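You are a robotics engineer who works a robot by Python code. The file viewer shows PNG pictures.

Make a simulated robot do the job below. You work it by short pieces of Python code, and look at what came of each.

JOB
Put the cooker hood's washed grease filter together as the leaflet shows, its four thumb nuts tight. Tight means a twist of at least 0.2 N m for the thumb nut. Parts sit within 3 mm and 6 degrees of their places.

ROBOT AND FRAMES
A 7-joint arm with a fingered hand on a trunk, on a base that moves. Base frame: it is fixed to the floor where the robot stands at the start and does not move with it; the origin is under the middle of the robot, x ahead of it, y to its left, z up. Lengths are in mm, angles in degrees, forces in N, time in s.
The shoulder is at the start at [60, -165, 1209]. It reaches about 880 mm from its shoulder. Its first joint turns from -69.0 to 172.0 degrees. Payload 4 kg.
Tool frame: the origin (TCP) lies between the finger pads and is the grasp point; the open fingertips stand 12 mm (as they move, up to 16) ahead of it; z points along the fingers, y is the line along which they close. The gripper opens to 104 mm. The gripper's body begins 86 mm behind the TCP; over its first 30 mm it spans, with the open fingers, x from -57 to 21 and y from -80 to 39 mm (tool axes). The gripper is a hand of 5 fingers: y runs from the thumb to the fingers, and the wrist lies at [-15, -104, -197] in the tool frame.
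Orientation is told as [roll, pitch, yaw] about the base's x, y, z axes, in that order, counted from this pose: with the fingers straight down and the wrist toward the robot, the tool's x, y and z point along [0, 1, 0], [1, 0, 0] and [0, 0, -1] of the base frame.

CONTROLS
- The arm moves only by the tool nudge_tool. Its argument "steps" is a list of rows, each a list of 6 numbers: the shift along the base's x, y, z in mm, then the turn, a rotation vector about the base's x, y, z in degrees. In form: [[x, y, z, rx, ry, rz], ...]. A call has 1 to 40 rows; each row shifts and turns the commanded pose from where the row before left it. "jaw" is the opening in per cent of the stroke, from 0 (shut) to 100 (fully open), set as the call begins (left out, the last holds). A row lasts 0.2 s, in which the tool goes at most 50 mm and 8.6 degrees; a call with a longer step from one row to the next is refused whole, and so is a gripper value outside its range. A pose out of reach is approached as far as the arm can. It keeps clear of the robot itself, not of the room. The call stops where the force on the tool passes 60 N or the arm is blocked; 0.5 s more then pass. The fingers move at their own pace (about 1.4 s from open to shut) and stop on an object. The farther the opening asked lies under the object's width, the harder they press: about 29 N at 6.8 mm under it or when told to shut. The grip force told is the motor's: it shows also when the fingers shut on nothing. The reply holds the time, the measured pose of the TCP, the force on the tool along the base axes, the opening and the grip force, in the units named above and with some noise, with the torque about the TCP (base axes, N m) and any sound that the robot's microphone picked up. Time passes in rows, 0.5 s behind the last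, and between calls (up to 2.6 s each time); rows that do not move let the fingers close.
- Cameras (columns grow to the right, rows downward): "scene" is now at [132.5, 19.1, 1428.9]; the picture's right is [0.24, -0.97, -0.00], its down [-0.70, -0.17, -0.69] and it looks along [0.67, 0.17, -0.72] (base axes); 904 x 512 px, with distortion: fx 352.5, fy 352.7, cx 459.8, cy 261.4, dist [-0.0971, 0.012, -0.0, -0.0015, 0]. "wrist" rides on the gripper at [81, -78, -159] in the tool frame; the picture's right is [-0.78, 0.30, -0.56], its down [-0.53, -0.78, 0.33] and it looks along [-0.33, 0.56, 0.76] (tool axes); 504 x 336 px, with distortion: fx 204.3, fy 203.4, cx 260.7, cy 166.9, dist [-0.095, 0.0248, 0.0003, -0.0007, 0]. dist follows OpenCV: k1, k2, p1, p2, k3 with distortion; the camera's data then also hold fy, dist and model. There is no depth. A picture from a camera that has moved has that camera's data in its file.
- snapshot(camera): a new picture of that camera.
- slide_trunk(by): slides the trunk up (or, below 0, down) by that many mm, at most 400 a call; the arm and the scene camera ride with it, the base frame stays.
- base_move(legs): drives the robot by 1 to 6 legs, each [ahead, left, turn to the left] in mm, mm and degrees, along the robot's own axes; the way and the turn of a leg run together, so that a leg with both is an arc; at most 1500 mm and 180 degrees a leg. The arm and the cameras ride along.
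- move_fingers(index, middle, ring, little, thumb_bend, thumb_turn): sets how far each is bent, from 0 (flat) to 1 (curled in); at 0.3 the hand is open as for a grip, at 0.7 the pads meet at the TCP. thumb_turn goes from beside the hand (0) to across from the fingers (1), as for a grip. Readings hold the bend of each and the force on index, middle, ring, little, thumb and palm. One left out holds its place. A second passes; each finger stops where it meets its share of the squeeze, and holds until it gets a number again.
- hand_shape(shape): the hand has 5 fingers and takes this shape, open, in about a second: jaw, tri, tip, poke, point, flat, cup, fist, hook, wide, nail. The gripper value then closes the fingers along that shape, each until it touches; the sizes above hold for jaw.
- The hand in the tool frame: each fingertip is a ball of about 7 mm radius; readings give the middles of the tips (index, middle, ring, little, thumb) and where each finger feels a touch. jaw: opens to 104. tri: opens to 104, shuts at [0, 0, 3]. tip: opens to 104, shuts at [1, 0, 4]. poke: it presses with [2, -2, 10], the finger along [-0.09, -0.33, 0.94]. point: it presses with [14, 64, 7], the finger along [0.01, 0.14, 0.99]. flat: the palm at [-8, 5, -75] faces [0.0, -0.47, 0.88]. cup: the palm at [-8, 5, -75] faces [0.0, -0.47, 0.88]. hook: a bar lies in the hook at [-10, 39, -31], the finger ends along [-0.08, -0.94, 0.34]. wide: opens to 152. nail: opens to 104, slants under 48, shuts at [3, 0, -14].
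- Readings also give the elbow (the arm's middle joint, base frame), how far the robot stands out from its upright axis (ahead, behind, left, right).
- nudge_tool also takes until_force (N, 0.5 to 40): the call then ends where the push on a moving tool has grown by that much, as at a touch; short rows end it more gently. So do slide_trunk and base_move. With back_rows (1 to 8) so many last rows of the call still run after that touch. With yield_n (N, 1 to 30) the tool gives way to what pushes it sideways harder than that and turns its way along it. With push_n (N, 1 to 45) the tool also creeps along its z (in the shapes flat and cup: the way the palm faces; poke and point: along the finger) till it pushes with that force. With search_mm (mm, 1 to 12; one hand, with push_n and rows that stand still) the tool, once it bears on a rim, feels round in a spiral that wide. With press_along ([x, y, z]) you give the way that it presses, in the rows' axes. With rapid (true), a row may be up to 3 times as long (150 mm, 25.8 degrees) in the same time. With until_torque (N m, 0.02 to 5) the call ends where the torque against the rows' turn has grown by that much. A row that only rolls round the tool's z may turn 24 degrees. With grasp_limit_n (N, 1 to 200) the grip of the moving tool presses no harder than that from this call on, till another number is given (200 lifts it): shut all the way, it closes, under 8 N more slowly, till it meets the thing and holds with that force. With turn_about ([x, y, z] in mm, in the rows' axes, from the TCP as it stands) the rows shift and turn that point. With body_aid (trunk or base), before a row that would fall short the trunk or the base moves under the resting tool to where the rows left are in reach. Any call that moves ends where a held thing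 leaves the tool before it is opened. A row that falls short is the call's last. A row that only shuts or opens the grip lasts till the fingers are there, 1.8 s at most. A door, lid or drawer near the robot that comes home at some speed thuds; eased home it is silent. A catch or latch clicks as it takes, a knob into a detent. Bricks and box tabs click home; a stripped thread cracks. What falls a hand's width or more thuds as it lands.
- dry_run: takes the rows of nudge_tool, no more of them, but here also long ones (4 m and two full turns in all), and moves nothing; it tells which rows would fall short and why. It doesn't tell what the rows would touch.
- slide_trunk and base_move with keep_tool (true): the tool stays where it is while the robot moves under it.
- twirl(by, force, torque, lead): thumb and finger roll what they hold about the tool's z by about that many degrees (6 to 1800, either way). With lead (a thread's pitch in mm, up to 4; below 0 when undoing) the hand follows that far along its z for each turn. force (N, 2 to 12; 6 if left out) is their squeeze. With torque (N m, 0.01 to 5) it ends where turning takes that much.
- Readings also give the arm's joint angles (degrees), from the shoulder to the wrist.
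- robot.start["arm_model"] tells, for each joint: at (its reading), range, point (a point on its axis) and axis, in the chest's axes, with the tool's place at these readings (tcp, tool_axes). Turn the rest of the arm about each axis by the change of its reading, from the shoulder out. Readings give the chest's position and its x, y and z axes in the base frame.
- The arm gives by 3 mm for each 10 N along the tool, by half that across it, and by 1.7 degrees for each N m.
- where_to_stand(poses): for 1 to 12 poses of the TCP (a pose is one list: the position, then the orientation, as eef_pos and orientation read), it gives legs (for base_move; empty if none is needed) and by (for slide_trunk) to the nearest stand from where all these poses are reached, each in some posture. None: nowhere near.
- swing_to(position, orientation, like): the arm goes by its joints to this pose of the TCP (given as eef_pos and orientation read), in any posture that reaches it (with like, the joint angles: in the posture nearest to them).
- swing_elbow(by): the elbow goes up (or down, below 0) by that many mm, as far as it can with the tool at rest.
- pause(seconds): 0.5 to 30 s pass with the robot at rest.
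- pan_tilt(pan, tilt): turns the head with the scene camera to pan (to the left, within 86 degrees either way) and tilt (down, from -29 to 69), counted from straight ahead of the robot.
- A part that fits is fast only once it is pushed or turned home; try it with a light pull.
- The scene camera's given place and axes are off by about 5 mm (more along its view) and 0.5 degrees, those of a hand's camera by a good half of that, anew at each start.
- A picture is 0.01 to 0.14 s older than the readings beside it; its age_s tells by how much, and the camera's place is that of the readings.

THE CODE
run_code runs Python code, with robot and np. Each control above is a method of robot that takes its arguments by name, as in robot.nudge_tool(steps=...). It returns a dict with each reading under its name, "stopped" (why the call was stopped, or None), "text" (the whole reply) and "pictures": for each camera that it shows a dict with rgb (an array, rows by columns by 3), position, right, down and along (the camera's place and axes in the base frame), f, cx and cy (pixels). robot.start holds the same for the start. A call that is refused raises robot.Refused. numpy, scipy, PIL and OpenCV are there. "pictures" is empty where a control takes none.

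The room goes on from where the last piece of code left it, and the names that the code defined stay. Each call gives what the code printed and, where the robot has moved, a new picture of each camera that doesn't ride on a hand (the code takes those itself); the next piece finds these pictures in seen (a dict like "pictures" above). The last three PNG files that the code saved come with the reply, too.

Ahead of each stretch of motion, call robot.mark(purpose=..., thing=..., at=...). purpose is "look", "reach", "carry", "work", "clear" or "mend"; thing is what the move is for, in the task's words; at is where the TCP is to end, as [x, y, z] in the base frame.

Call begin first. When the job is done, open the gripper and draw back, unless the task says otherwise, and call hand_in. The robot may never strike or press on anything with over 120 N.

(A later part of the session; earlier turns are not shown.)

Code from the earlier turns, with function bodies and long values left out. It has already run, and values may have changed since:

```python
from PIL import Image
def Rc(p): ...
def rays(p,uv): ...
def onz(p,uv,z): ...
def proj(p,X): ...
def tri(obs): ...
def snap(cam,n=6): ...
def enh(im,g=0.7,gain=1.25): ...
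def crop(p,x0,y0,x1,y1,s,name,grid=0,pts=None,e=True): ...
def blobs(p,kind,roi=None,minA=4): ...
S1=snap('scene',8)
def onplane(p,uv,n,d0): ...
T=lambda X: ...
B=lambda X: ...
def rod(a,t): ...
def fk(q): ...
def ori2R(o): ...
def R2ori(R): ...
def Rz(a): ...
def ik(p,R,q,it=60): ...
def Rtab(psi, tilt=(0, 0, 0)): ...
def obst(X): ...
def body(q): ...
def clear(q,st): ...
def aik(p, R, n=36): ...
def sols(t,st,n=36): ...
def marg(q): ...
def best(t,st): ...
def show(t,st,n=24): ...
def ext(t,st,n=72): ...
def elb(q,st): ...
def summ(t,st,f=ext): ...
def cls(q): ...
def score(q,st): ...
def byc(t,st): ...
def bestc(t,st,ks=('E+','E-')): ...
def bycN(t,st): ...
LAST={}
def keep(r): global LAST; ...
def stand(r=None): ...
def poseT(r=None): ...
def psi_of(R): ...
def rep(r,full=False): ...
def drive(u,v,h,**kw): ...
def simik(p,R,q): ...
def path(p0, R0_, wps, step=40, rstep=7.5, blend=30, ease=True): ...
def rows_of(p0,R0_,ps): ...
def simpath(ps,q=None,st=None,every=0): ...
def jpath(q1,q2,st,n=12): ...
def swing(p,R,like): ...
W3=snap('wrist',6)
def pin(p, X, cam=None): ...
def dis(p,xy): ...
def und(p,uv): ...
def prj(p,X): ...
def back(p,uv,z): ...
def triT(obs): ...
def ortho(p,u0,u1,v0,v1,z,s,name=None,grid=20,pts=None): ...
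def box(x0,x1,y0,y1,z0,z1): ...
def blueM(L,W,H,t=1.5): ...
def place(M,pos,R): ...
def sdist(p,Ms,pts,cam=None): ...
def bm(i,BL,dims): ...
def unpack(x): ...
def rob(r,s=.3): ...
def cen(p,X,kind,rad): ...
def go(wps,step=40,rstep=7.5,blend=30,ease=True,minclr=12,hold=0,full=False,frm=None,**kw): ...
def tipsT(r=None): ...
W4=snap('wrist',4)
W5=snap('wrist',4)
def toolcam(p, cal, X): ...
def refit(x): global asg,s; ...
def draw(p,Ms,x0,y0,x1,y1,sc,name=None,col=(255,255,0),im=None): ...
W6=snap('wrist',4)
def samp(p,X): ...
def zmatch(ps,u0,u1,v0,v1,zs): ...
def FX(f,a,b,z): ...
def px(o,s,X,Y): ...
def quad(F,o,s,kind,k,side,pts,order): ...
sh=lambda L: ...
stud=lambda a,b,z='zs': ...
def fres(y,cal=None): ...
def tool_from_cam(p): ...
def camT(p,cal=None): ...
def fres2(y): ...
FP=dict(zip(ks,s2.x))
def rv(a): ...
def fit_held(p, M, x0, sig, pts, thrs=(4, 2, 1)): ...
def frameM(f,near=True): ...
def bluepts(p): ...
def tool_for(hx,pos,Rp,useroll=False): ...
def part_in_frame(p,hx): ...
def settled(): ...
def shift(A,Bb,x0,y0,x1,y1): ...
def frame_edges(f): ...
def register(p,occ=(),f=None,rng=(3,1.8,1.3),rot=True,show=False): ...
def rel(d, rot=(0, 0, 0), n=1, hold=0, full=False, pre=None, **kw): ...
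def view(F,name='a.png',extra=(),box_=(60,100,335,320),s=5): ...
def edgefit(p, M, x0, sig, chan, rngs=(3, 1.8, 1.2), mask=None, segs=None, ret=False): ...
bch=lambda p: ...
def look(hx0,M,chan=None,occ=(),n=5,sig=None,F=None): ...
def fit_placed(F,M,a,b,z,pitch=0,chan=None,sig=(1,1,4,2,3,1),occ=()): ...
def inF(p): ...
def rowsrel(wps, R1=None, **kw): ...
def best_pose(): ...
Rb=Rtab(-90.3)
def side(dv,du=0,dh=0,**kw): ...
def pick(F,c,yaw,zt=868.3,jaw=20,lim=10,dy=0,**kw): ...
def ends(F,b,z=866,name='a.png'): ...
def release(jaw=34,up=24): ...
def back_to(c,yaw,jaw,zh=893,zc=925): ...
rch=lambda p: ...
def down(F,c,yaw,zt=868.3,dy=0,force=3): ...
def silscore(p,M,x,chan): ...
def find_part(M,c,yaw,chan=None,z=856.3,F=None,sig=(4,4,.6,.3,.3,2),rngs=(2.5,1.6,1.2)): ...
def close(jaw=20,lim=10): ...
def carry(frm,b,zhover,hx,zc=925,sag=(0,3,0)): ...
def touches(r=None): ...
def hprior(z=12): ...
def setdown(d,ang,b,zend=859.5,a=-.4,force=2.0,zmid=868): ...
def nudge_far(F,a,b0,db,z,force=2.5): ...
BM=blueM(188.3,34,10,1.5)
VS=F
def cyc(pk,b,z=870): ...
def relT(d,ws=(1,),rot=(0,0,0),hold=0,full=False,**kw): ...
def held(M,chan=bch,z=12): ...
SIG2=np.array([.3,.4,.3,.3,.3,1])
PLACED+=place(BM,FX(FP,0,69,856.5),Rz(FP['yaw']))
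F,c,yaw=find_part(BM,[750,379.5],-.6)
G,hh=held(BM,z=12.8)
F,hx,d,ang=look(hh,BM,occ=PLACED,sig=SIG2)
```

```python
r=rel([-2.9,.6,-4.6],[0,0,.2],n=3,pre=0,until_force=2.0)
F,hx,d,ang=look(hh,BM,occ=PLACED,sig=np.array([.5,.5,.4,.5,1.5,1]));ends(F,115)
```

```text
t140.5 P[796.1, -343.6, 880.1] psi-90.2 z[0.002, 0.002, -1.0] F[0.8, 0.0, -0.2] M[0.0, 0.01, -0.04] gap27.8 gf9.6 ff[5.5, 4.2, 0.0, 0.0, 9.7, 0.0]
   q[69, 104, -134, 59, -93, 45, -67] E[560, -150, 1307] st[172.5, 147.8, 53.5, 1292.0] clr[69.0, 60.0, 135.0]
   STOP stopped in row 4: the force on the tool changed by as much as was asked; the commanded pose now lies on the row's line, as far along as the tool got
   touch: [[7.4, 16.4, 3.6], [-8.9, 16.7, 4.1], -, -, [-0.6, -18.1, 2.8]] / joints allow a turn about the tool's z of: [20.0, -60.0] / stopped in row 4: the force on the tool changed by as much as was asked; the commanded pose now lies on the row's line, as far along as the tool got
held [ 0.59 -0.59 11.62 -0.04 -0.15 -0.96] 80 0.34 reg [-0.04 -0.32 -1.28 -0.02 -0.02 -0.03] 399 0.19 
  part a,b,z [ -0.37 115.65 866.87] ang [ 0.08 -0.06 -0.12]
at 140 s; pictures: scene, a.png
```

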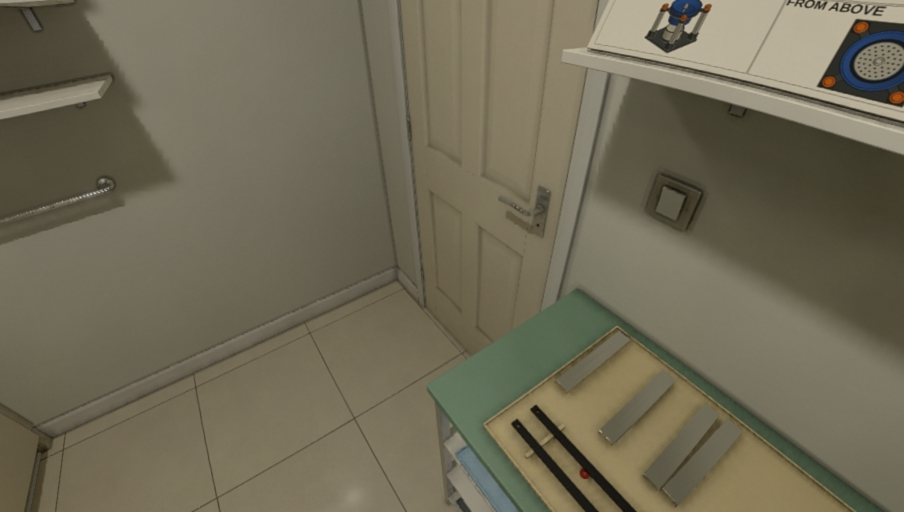

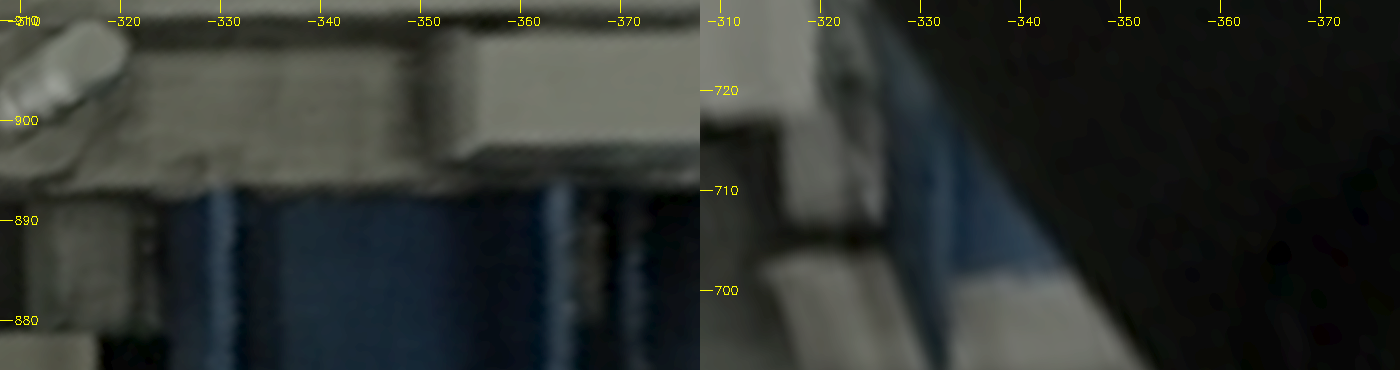

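```python
Rf=Rz(FP['yaw'])
r=rep(robot.nudge_tool(steps=[np.r_[B(Rf@[0,-.3,-2.3]),0,0,0].tolist(),np.r_[B(Rf@[1.1,0,0]),0,0,0].tolist(),[0]*6]))
F,hx,d,ang=look(hh,BM,occ=PLACED,sig=np.array([.5,.5,.4,.5,1.5,1]));ends(F,115)
```

```text
t141.3 P[796.5, -343.3, 880.6] psi-90.2 z[0.004, 0.005, -1.0] F[-0.5, 0.5, 3.6] M[0.1, 0.03, 0.02] gap27.8 gf9.8 ff[5.2, 4.4, 0.0, 0.1, 13.8, 0.1]
   q[70, 104, -135, 58, -92, 44, -67] E[562, -150, 1301] st[171.6, 148.7, 53.5, 1291.6] clr[68.0, 61.0, 136.0]
   touch: [[8.5, 15.8, 3.9], [-8.6, 16.7, 3.6], -, -, [1.5, -19.6, 5.7]] / joints allow a turn about the tool's z of: [20.0, -60.0]
held [ 0.77 -0.64 11.58 -0.06 -0.66 -0.93] 73 0.31 reg [-0.58 -0.68 -2.16  0.01 -0.02 -0.08] 398 0.2 
  part a,b,z [ -0.69 115.26 866.39] ang [ 0.11  0.41 -0.13]
at 141 s; pictures: scene, a.png
```

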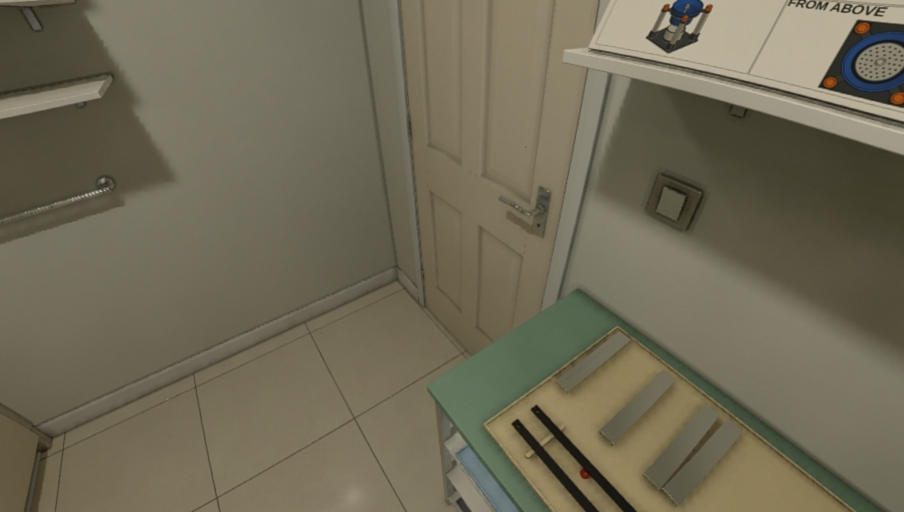

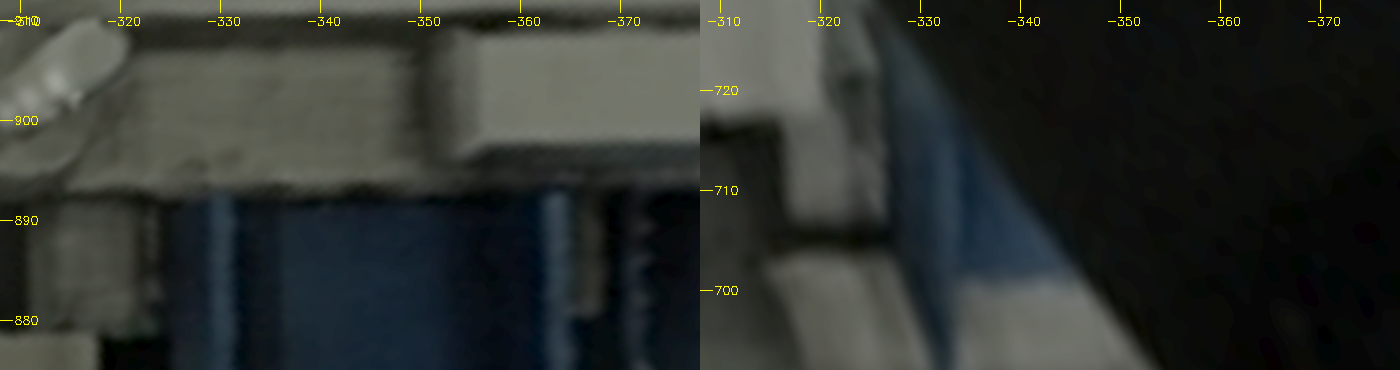

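```python
rows=[np.r_[B(Rf@[0,-.3,1.3]),0,0,0].tolist()]+[np.r_[B(Rf@[0,-.25,0]),B(Rf@[3.5,0,0])].tolist()]*2+[np.r_[B(Rf@[.9,0,0]),0,0,0].tolist(),[0]*6]
r=rep(robot.nudge_tool(steps=rows,turn_about=B([0,20,-6]).tolist()))
F,hx,d,ang=look(hh,BM,occ=PLACED,sig=np.array([.5,.5,.4,.5,1.5,1]));ends(F,115)
```

```text
t142.6 P[798.6, -345.2, 878.0] psi-90.3 z[-0.005, 0.118, -0.993] F[-0.8, 1.0, 1.9] M[-0.03, -0.01, 0.02] gap28.6 gf10.0 ff[5.2, 6.8, 0.0, 0.1, 10.1, 0.0]
   q[76, 105, -141, 53, -79, 43, -82] E[556, -156, 1297] st[171.9, 148.3, 53.5, 1291.6] clr[59.0, 58.0, 144.0]
   touch: [[8.9, 14.9, 4.5], [-8.1, 19.2, 3.6], -, -, [0.9, -18.4, 2.5]] / joints allow a turn about the tool's z of: [0.0, -50.0]
held [ 0.67 -1.11 11.39 -0.21  0.02 -1.28] 145 0.3 reg [-0.13 -1.54 -1.29 -0.03  0.   -0.03] 408 0.24 
  part a,b,z [  0.73 115.3  864.05] ang [6.67 0.02 0.27]
at 143 s; pictures: scene, a.png
```

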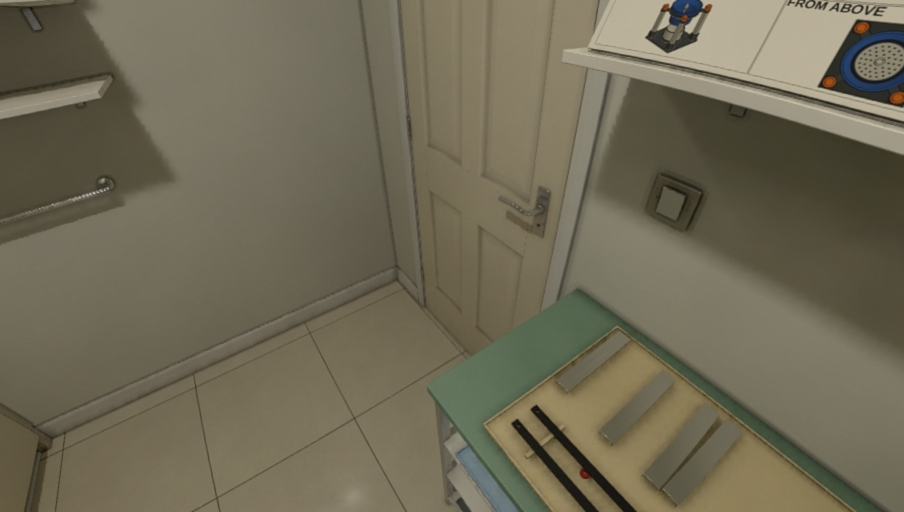

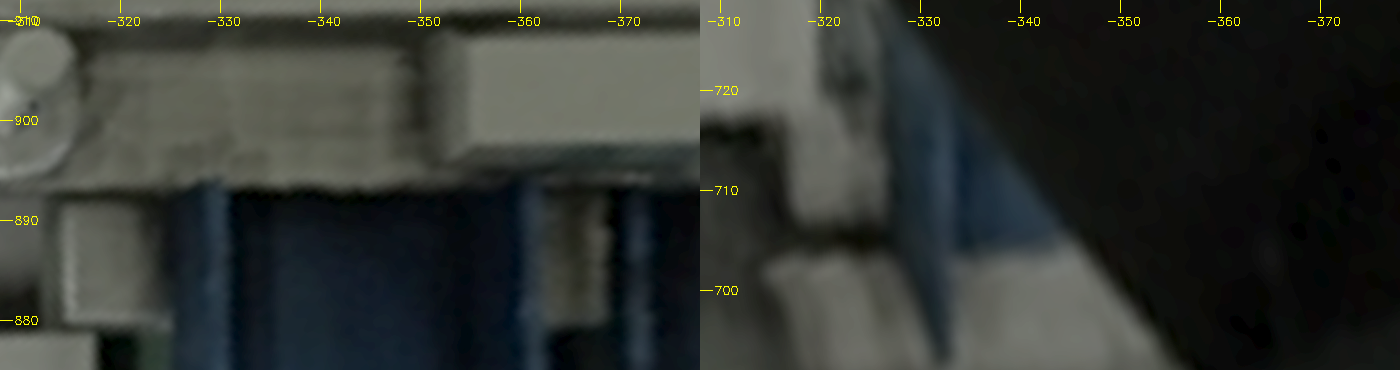

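```python
robot.mark(purpose="clear",thing="sixth blue channel",at=B([799,-343,902]).tolist())
rep(robot.nudge_tool(steps=[[0]*6,[0,0,.6,0,0,0]],jaw=35))
rep(robot.nudge_tool(steps=[np.r_[0,0,24*w,B(Rf@[-6.8*k,0,0])].tolist() for w,k in ((.25,0),(.45,.5),(.3,.5))]))
F=snap('wrist',5);fit_placed(F,BM,0,115,856.5,occ=PLACED);ends(F,115);crop(F,100,40,340,300,4,'b.png');
```

```text
t144.3 P[797.6, -343.1, 877.8] psi-90.3 z[-0.003, 0.118, -0.993] F[-1.4, 4.0, 5.6] M[-0.12, -0.01, -0.02] gap37.6 gf0.0 ff[2.5, 3.6, 0.0, 0.1, 0.0, 0.0]
   q[76, 105, -141, 53, -79, 44, -82] E[556, -156, 1297] st[171.6, 149.3, 53.5, 1291.5] clr[60.0, 57.0, 144.0]
   touch: [[5.4, 28.7, 7.1], [-7.2, 30.6, 7.3], -, -, -] / joints allow a turn about the tool's z of: [0.0, -50.0]
t145.4 P[798.0, -344.0, 902.9] psi-90.1 z[0.0, 0.003, -1.0] F[-0.2, 0.4, -0.2] M[0.0, 0.0, 0.03] gap37.9 gf0.0 ff[0.0, 0.1, 0.1, 0.0, 0.1, 0.0]
   q[64, 107, -126, 61, -94, 47, -68] E[557, -158, 1320] st[171.4, 147.5, 53.5, 1292.1] clr[72.0, 60.0, 134.0]
   joints allow a turn about the tool's z of: [30.0, -110.0]
placed [  1.45 115.51 858.14] [-0.09 -0.47  0.22] 135 0.21 reg [-0.3  -0.11 -1.68  0.01 -0.04  0.  ] ends z [858.9 857.4]
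at 145 s; pictures: scene, a.png, b.png
```

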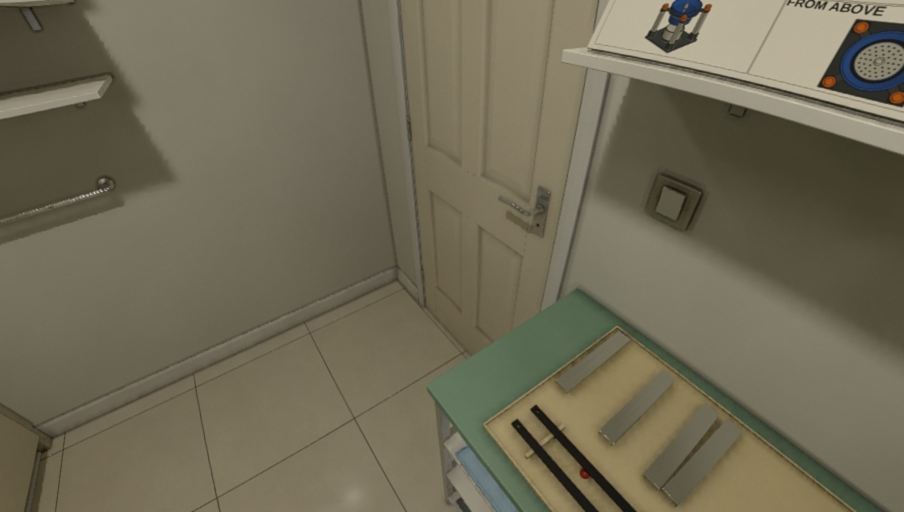

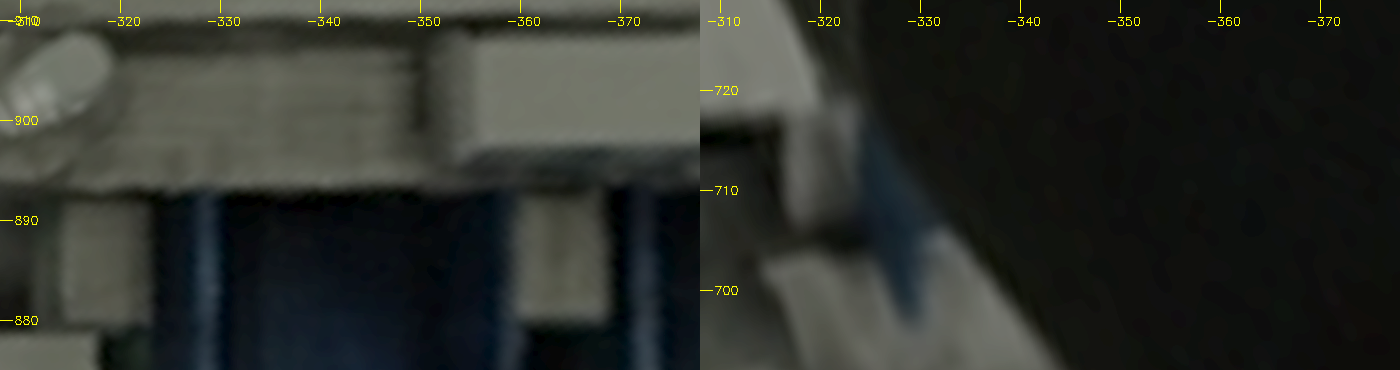

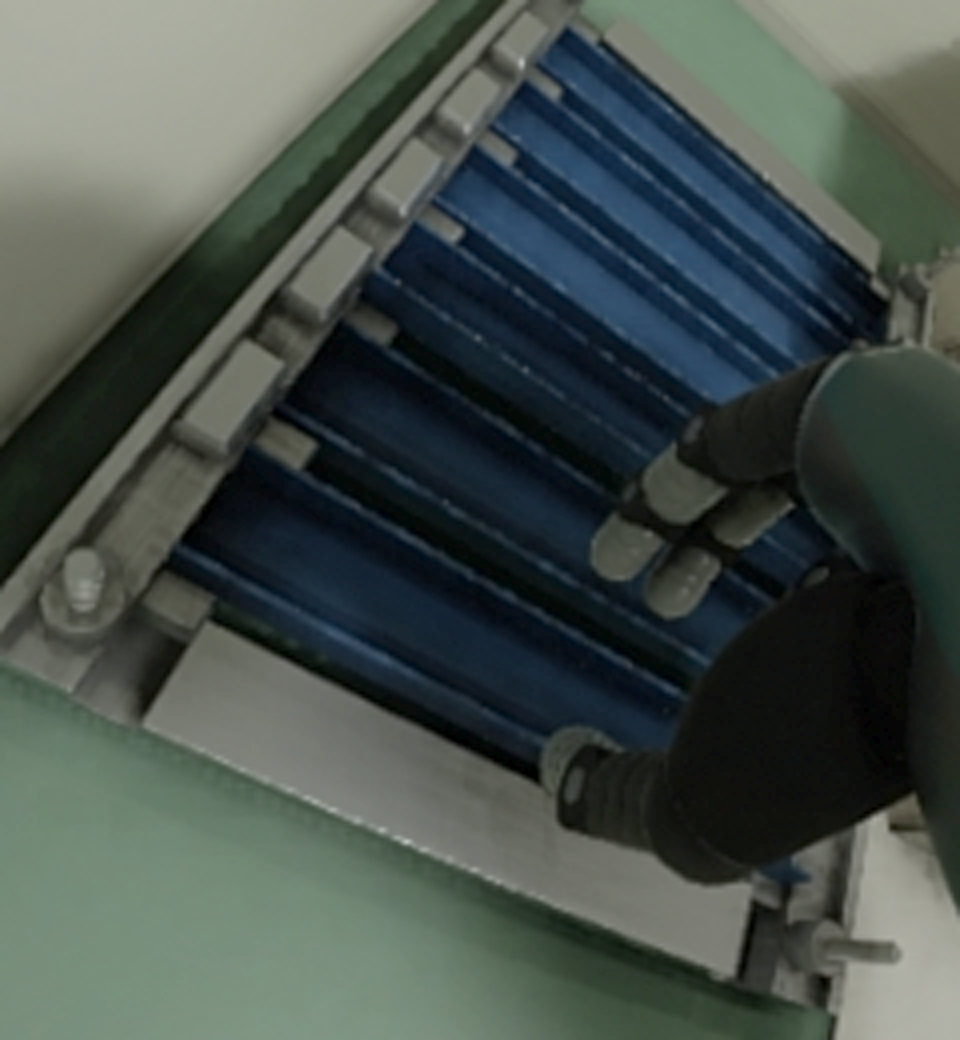

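```python
robot.mark(purpose="mend",thing="sixth blue channel's near end",at=B(FX(FP,-50,110,879)).tolist())
t,R=F['tool']
go([(FX(FP,-45,117.5,888),None),(FX(FP,-50,117.5,878.8),None)],frm=(t,R),step=18,blend=5)
r=rel([0,-7.5,0],n=4,until_force=4,full=True)
F=snap('wrist',5);fit_placed(F,BM,0,115,856.5,occ=PLACED);print(inF(F['tool'][0]).round(1));ends(F,115)
```

```text
t147.5 P[749.3, -340.8, 881.2] psi-90.2 z[0.0, 0.007, -1.0] F[0.2, 0.7, 0.1] M[-0.02, 0.0, 0.01] gap38.2 gf0.0 ff[0.0, 0.0, 0.0, 0.0, 0.0, 0.1]
   q[60, 110, -129, 71, -100, 42, -57] E[540, -165, 1334] st[171.1, 147.4, 53.5, 1292.1] clr[41.0, 108.0, 138.0]
   joints allow a turn about the tool's z of: [40.0, -90.0]
t148.7 P[747.2, -349.9, 880.6] psi-90.2 z[0.0, 0.007, -1.0] F[0.3, -0.0, 0.0] M[-0.01, -0.02, 0.01] gap38.2 gf0.0 ff[0.0, 0.1, 0.0, 0.1, 0.0, 0.0]
   q[61, 110, -131, 70, -98, 41, -59] E[541, -166, 1333] st[170.9, 147.3, 53.5, 1292.1] clr[36.0, 110.0, 138.0]
   joints allow a turn about the tool's z of: [30.0, -90.0]
   tips[[8.7, 25.5, 4.1], [-9.5, 24.7, 4.1], [-24.9, -7.1, -54.7], [-37.7, -8.4, -62.0], [0.4, -26.8, 2.6]] bend[0.56, 0.56, 0.95, 0.96, 0.54, 1.0]
placed [  0.24 111.24 848.12] [ 7.34  1.63 -0.71] 246 0.15 reg [-0.3  -1.54 -1.63 -0.01 -0.01 -0.09] ends z [845.4 850.8]
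[-49.6 109.1 877.8]
at 149 s; pictures: scene, a.png
```

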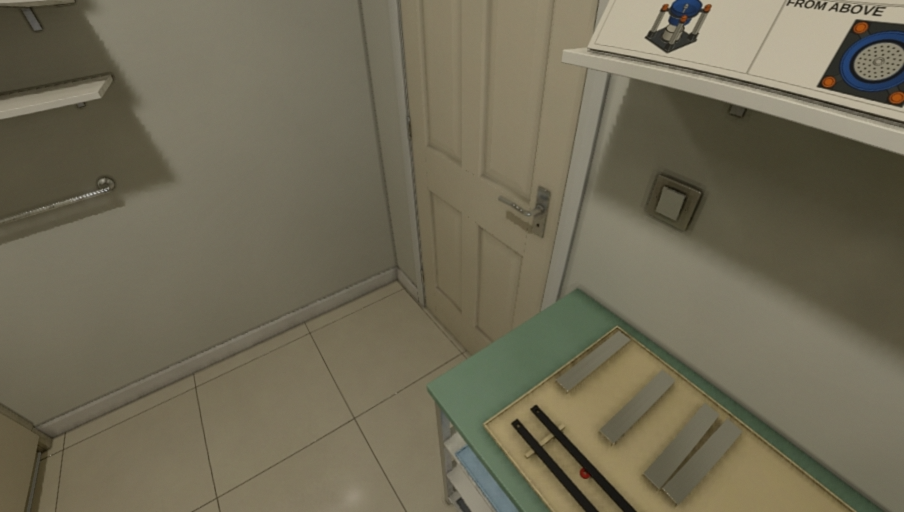

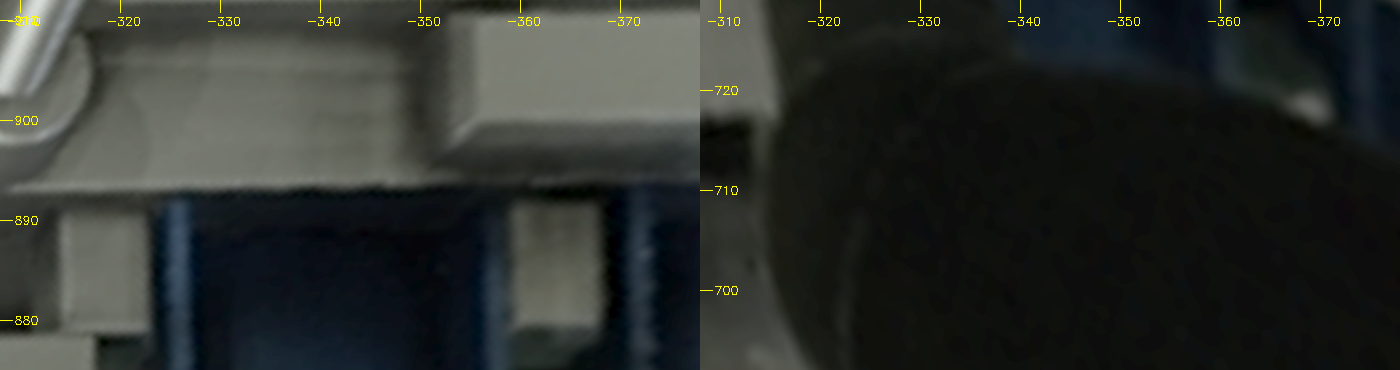

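```python
PLACED+=place(BM,FX(FP,0,115,856.5),Rz(FP['yaw']))
for X in (W3,W4,W5,W6): X['off']=np.zeros(3)
print('rim',triT([(W3,(162,95.7)),(W5,(174,59.8)),(W4,(173,68)),(W6,(165,93.5)),(S1,(477,248.5))]))
S5=snap('scene',8)
a=ortho(S5,630,900,140,490,866.5,4,grid=10);Image.fromarray(a).save('a.png')
crop(VS,100,95,200,150,10,'b.png',grid=10);crop(W5,150,50,260,130,10,'c.png',grid=10);
```

```text
rim (array([ 882.8, -137. ,  857.1]), [[-0.2, -0.0], [-0.3, -0.6], [-0.5, 0.2], [0.9, 0.2], [-0.0, 0.0]])
at 149 s; pictures: a.png, b.png, c.png
```

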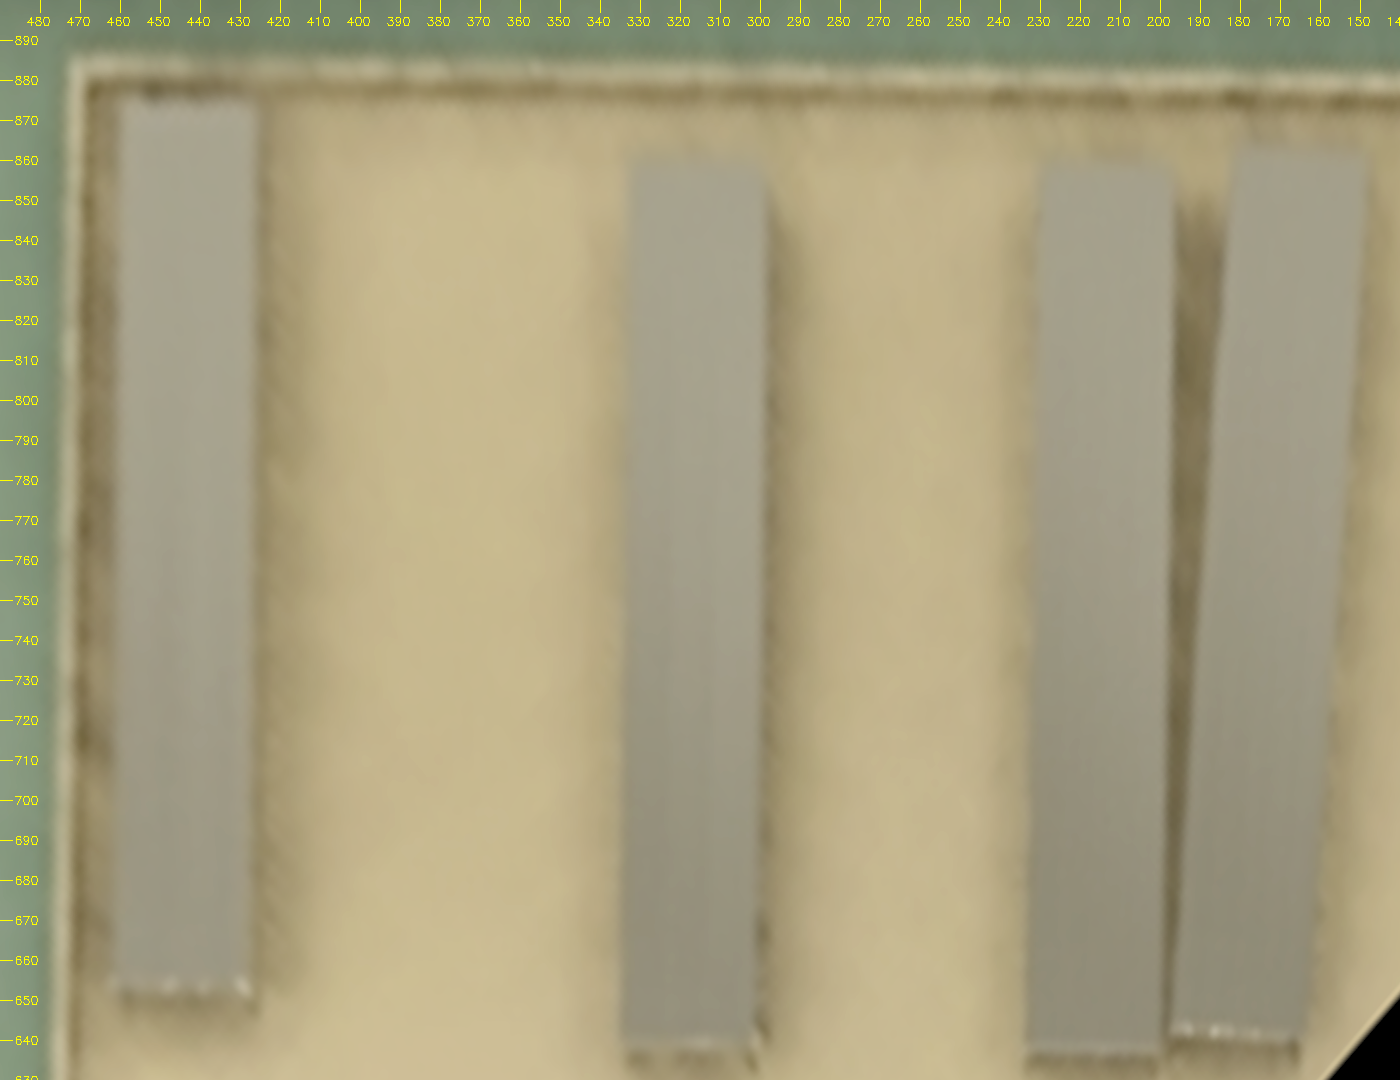

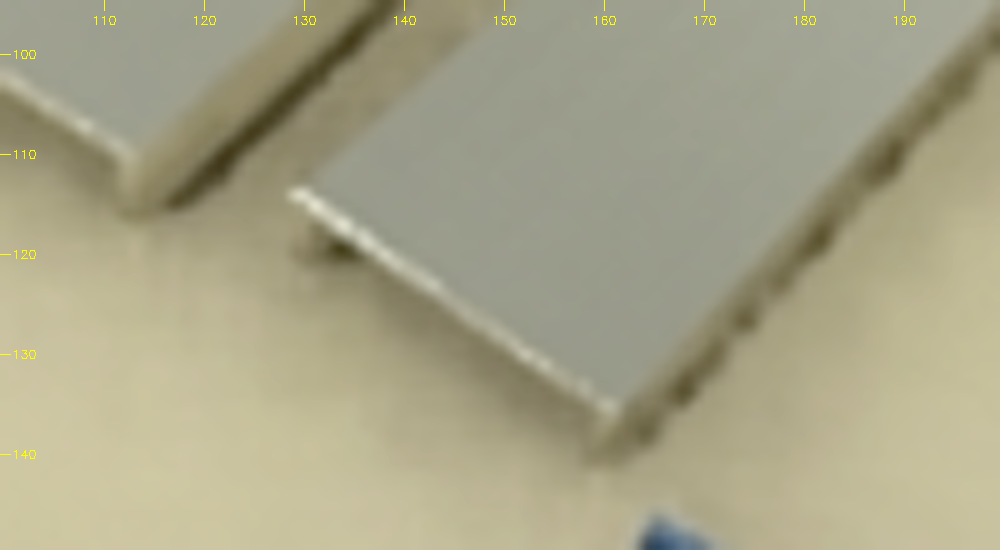

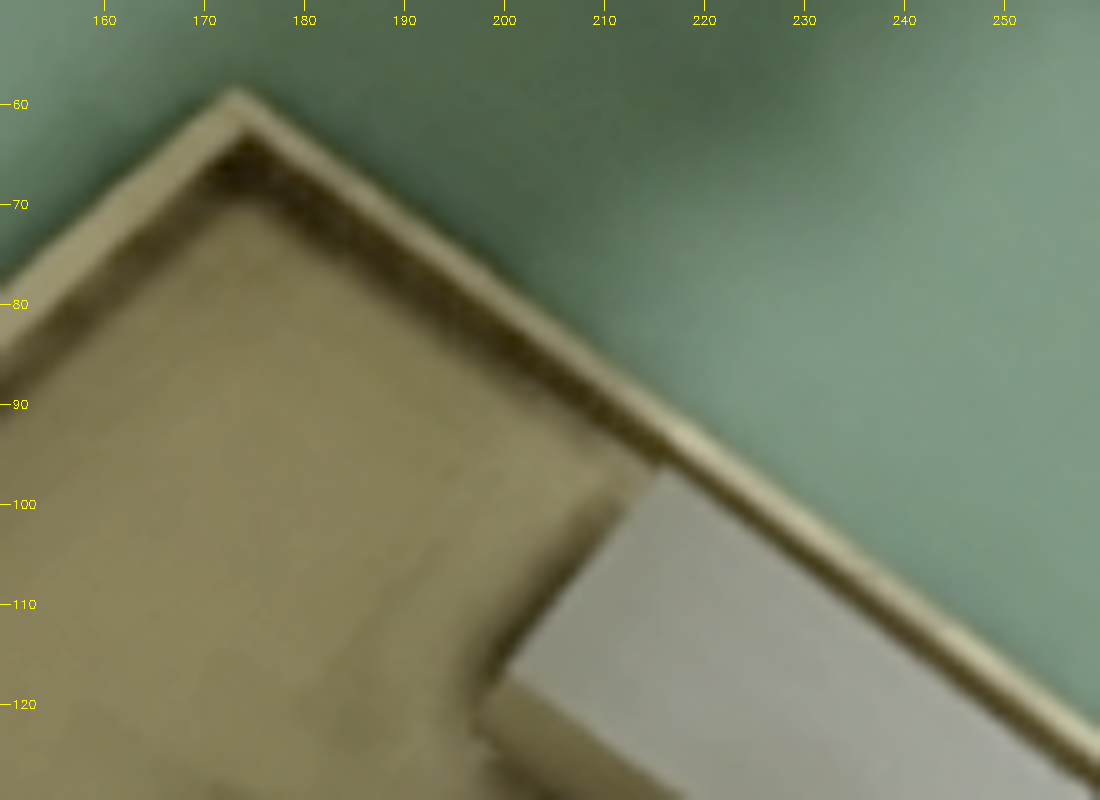

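```python
robot.mark(purpose="reach",thing="first grey channel",at=B([764,436,868]).tolist())
t,R=F['tool']
go([(t+[4,0,14],Rb),(FX(FP,0,150,916),Rb)],frm=(t,R),step=25,blend=10,jaw=45)
F=snap('wrist',5);F['off']=np.zeros(3);x_,cam,_,_=register(F,PLACED);F['off']=cam[0]-camT(F)[0];VB=F
a=ortho(F,690,915,-620,-290,866,4,grid=20);Image.fromarray(a).save('a.png');crop(F,270,150,340,270,8,'b.png');
```

```text
t150.1 P[796.7, -306.0, 919.7] psi-90.2 z[-0.007, -0.002, -1.0] F[-1.0, 0.9, -0.4] M[0.0, 0.04, 0.0] gap46.6 gf0.1 ff[0.0, 0.0, 0.1, 0.0, 0.0, 0.0]
   q[60, 110, -116, 70, -101, 54, -62] E[544, -164, 1337] st[171.3, 146.8, 53.5, 1291.2] clr[92.0, 59.0, 133.0]
   joints allow a turn about the tool's z of: [40.0, -110.0]
at 150 s; pictures: scene, a.png, b.png
```

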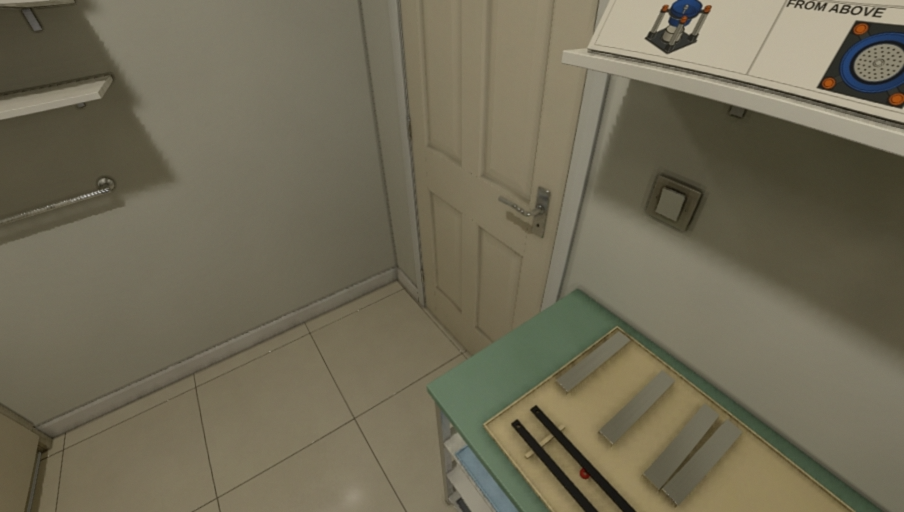

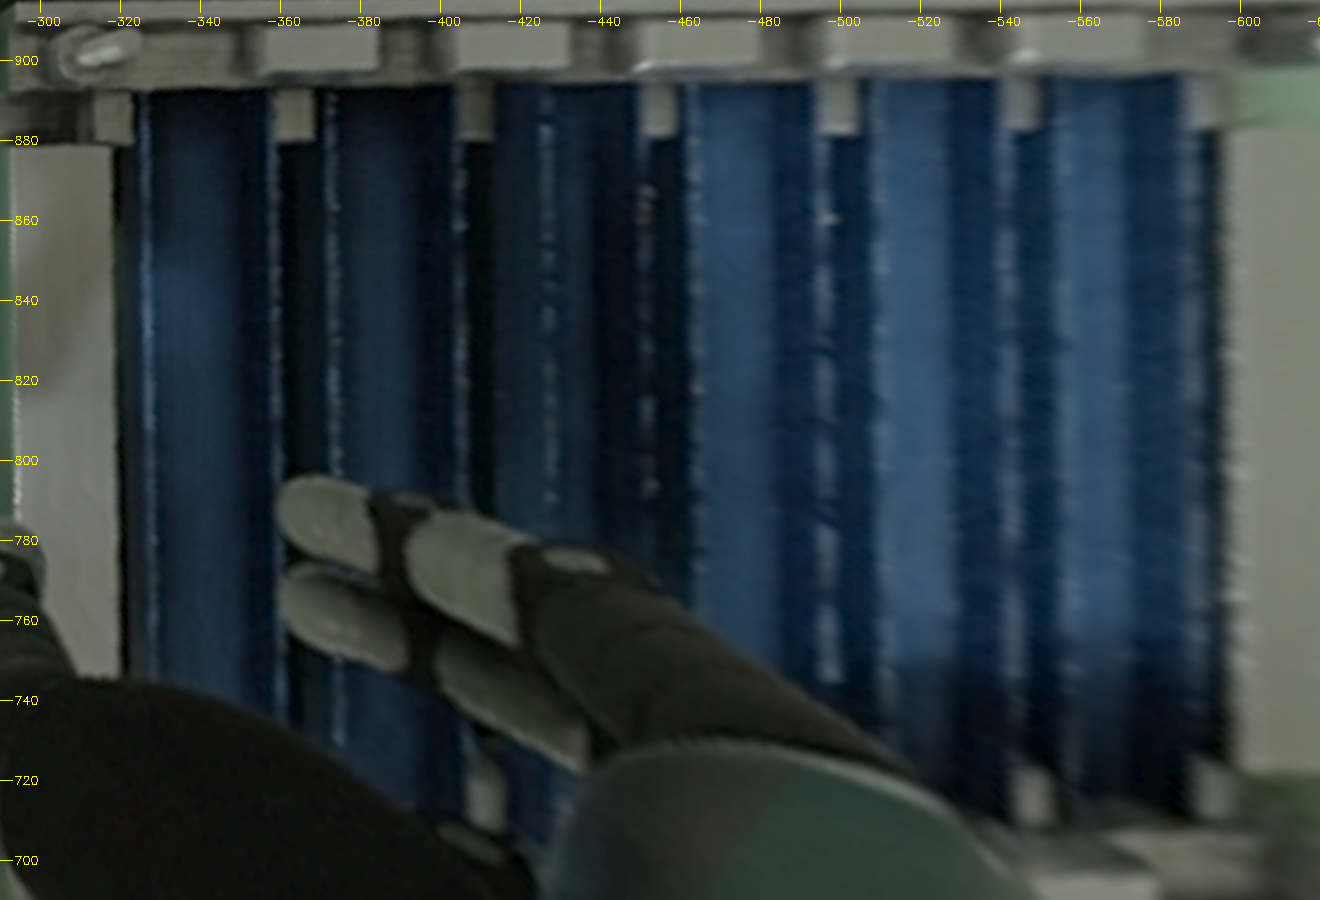

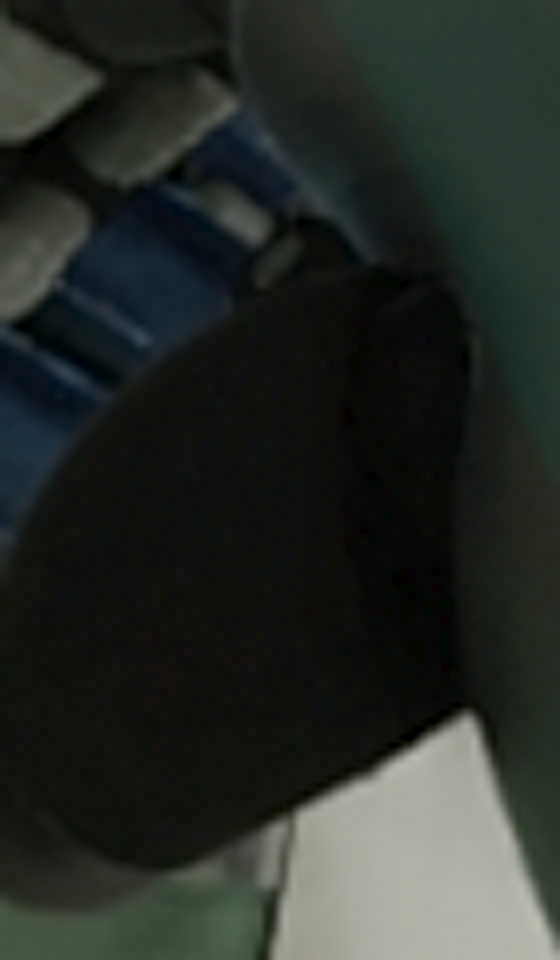

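```python
robot.mark(purpose="mend",thing="blue channel rolled onto its rib",at=B(FX(FP,0,14,879)).tolist())
t,R=tool_from_cam(F);t=t+F['off']
go([(FX(FP,0,35,905),Rb),(FX(FP,0,21,890),Rb)],frm=(t,R),step=35,blend=10)
F=snap('wrist',5);fit_placed(F,BM,0,25,860,occ=PLACED);print(inF(F['tool'][0]).round(1),LAST['fingertips']);ends(F,23);crop(F,120,90,335,290,4,'b.png');
```

```text
t152.5 P[801.7, -439.6, 889.7] psi-90.3 z[0.004, 0.003, -1.0] F[-0.0, 0.5, -0.4] M[-0.0, -0.02, 0.01] gap46.6 gf0.1 ff[0.0, 0.1, 0.1, 0.1, 0.1, 0.0]
   q[128, 113, -146, 24, -116, 54, -102] E[538, -157, 1201] st[171.5, 147.8, 53.5, 1291.6] clr[14.0, 56.0, 225.0]
   joints allow a turn about the tool's z of: [0.0, -50.0]
placed [  1.06  23.11 857.68] [ 1.94  0.87 -0.49] 128 0.19 reg [-0.36 -0.78 -0.95 -0.04 -0.02  0.05] ends z [856.2 859.1]
[  3.3  19.3 888.4] [[9.1, 30.3, 4.2], [-9.1, 30.7, 4.5], [-24.9, -7.1, -54.7], [-37.7, -8.4, -62.0], [0.0, -30.9, 3.3]]
at 152 s; pictures: scene, a.png, b.png
```

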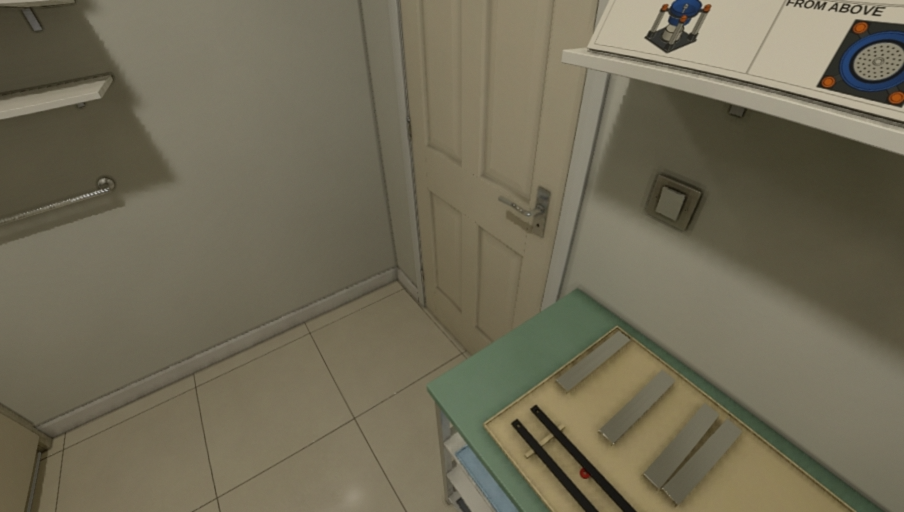

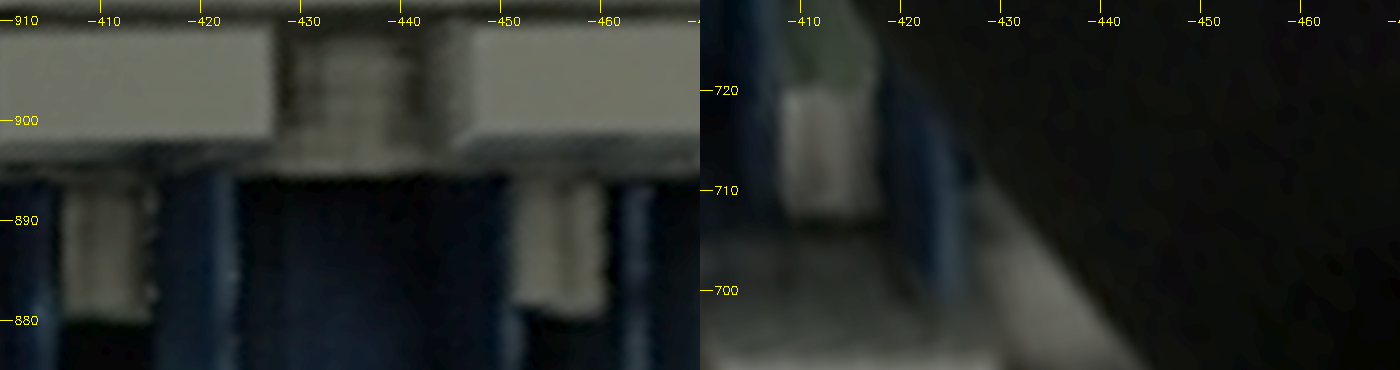

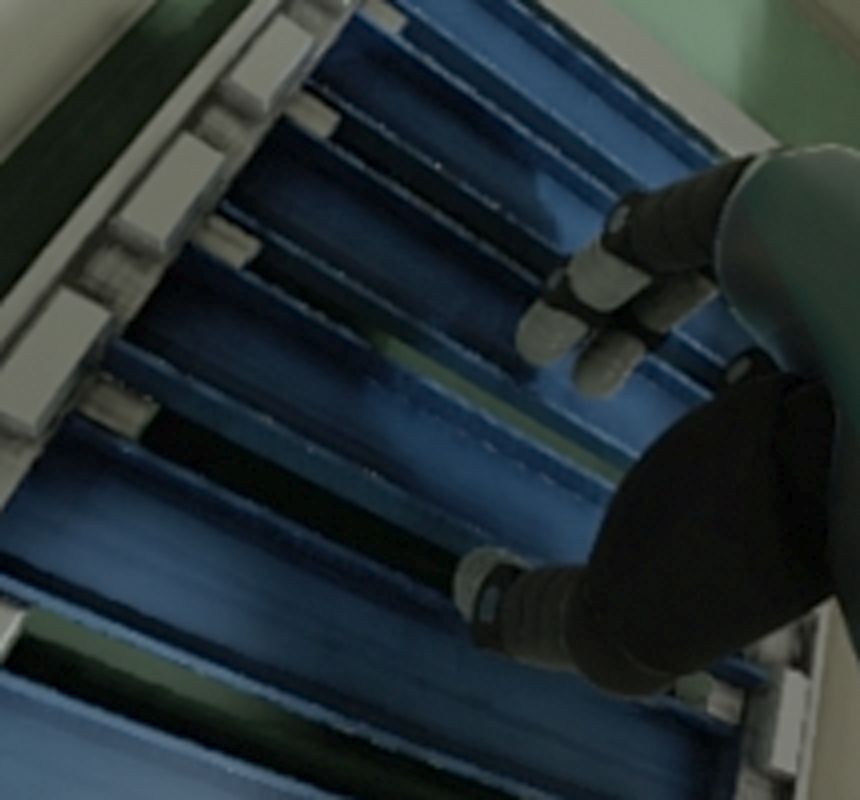

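```python
def simstand(q,pose,st0,st1,n=8):
    cl=[]
    for k in np.linspace(0,1,n+1)[1:]:
        s_=tuple(np.array(st0)*(1-k)+np.array(st1)*k);q,c_,ok=simpath([pose],q,s_);cl.append(c_)
    return q,np.min(cl,0),c_
st=stand();q=np.array(LAST['joint angles']);pose=poseT()
for dv in (-60,-90,-120):
    st1=(st[0],st[1]+dv,st[2],st[3]);q1,cm,c_=simstand(q,pose,st,st1);print(dv,q1.round(),cm,c_,elb(q1,st1).round(),simpath(path(*pose,[(pose[0]+[0,-7,-10],None)]),q1,st1)[1])
```

```text
-60 [ 110.  117. -137.   49. -119.   61.  -83.] [  6.  55. 217.   2.] [  8.  55. 217.  10.] [ 513. -249. 1229.] [  1.  55. 223.   6.]
-90 [ 107.  117. -134.   57. -121.   64.  -76.] [  6.  55. 213.   3.] [  9.  55. 213.  13.] [ 508. -283. 1238.] [  4.  55. 218.   9.]
-120 [ 104.  117. -133.   63. -122.   66.  -71.] [  6.  55. 210.   3.] [ 10.  55. 210.  14.] [ 508. -315. 1244.] [  6.  55. 214.  11.]
at 152 s; pictures: none, as the robot has not moved
```

```python
for qq in sols(pose,st,24):
    if qq[5]>0 and qq[2]<0 and qq[4]<20: print(qq.round().astype(int),elb(qq,st).round(),np.round(clear(qq,st)))
```

```text
[   1   80 -134   22   13   39 -120] [ 597. -111. 1215.] [ 45.  55. 182.]
[ -13   81 -105   22   -5   39 -115] [ 593. -119. 1222.] [ 43.  55. 179.]
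[ -31   81  -73   22  -23   39 -111] [ 586. -127. 1226.] [ 40.  55. 179.]
[ -45   79  -45   22  -41   41 -107] [ 579. -135. 1227.] [ 36.  55. 182.]
[ -52   77  -23   22  -58   43 -104] [ 571. -143. 1226.] [ 32.  55. 188.]
[ -55   74   -5   22  -74   46 -102] [ 563. -150. 1222.] [ 27.  55. 196.]
[ 131  113 -147   22 -117   54 -103] [ 543. -158. 1197.] [ 14.  56. 228.]
[ 135  116 -136   22 -131   57 -105] [ 539. -157. 1186.] [ 11.  56. 237.]
[ 140  117 -125   22 -144   59 -108] [ 538. -154. 1176.] [  9.  56. 244.]
[ 145  119 -115   22 -157   60 -111] [ 539. -148. 1166.] [  9.  56. 251.]
at 152 s; pictures: none, as the robot has not moved
```

```python
for dz,dv in ((70,-110),(90,-140),(60,-140)):
    st0=(st[0],st[1],st[2],st[3]+dz);po=(pose[0]+[0,0,dz],pose[1]);st1=(st[0],st[1]+dv,st[2],st[3]+dz)
    q1,cm,c_=simstand(q,po,st0,st1);q2,c2,ok=simpath(path(*po,[(pose[0]+[0,0,-10],None),(pose[0]+[0,-7,-10],None)]),q1,st1)
    q3,c3,ok3=simpath(path(pose[0]+[0,-7,-10],pose[1],[(pose[0]+[0,20,35],None),([790,-150,925],None),([760,200,915],None)]),q2,st1)
    print(dz,dv,q1.round(),cm,'|',q2.round(),c2,ok,elb(q2,st1).round(),'|',q3.round(),c3,ok3)
```

```text
70 -110 [ 105.  117. -133.   61. -122.   65.  -73.] [ 62.  55. 150.   3.] | [ 141.  126. -141.   45. -147.   66.  -84.] [ -9.  55. 157.   6.] True [ 502. -267. 1205.] | [ 162.  145. -146.  120. -164.  110.  -64.] [ -1.  55. 159.   0.] False
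90 -140 [ 103.  117. -132.   67. -123.   68.  -68.] [ 81.  55. 129.   4.] | [ 144.  127. -145.   48. -148.   67.  -79.] [ -4.  55. 137.   2.] True [ 502. -291. 1215.] | [ 161.  146. -146.  119. -158.  107.  -62.] [  2.  55. 146.   1.] False
60 -140 [ 103.  117. -132.   67. -123.   68.  -68.] [ 54.  55. 156.   4.] | [ 131.  122. -146.   55. -137.   67.  -74.] [  0.  55. 161.   1.] True [ 504. -313. 1227.] | [ 158.  145. -147.  124. -158.  107.  -58.] [  8.  55. 173.   0.] False
at 152 s; pictures: none, as the robot has not moved
```

```python
Rg=Rtab(-90.4);p,R=best_pose()
w=[(FX(FP,0,40,906),Rb),(FX(FP,0,150,920),Rb),([785,-150,925],Rb),([766,420,912],Rg),([764,443,893],Rg)]
ps=path(p,R,w,40,7.5,14);q2,c2,ok=simpath(ps,every=4);print(q2.round(),c2,ok)
w2=[([764,443,868],Rg),([764,430,910],Rg),([790,-150,925],Rb),(FX(FP,0,120,920),Rb),(FX(FP,0,92,878),Rb)]
print(simpath(path(*ps[-1],w2),q2,every=6))
```

```text
0 [800.0, -425.0, 900.0] [116, 115, -141, 34, -115, 57, -95] [526.0, -178.0, 1220.0] [16.0, 56.0, 216.0] True
   4 [795.0, -271.0, 921.0] [93, 118, -123, 77, -122, 73, -63] [502.0, -201.0, 1273.0] [79.0, 62.0, 187.0] True
   8 [784.0, -114.0, 924.0] [94, 110, -122, 95, -122, 88, -42] [541.0, -176.0, 1274.0] [145.0, 73.0, 172.0] True
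   12 [779.0, 43.0, 921.0] [97, 90, -128, 98, -110, 93, -22] [623.0, -89.0, 1282.0] [199.0, 78.0, 112.0] True
   16 [773.0, 200.0, 917.0] [93, 64, -126, 88, -95, 93, -11] [676.0, 49.0, 1288.0] [320.0, 83.0, 84.0] True
   20 [768.0, 358.0, 913.0] [87, 39, -120, 64, -85, 96, -13] [663.0, 197.0, 1266.0] [419.0, 88.0, 109.0] True
[  79.   20. -118.   34.  -83.   98.  -22.] [16. 56. 84.  6.] True
   0 [764.0, 442.0, 879.0] [77, 19, -118, 31, -83, 97, -24] [603.0, 296.0, 1212.0] [449.0, 92.0, 183.0] True
   6 [772.0, 248.0, 915.0] [91, 57, -125, 82, -92, 93, -10] [679.0, 94.0, 1285.0] [356.0, 84.0, 87.0] True
   12 [783.0, 14.0, 921.0] [100, 94, -130, 98, -113, 93, -26] [609.0, -109.0, 1278.0] [183.0, 74.0, 123.0] True
   18 [793.0, -220.0, 923.0] [97, 117, -123, 84, -125, 81, -58] [504.0, -199.0, 1264.0] [99.0, 64.0, 192.0] True
(array([ 109.22408785,  116.10620028, -139.64453682,   51.49906132, -118.66874654,   59.96424422,  -78.61111786]), array([22., 58., 84.,  7.]), True)
at 152 s; pictures: none, as the robot has not moved
```

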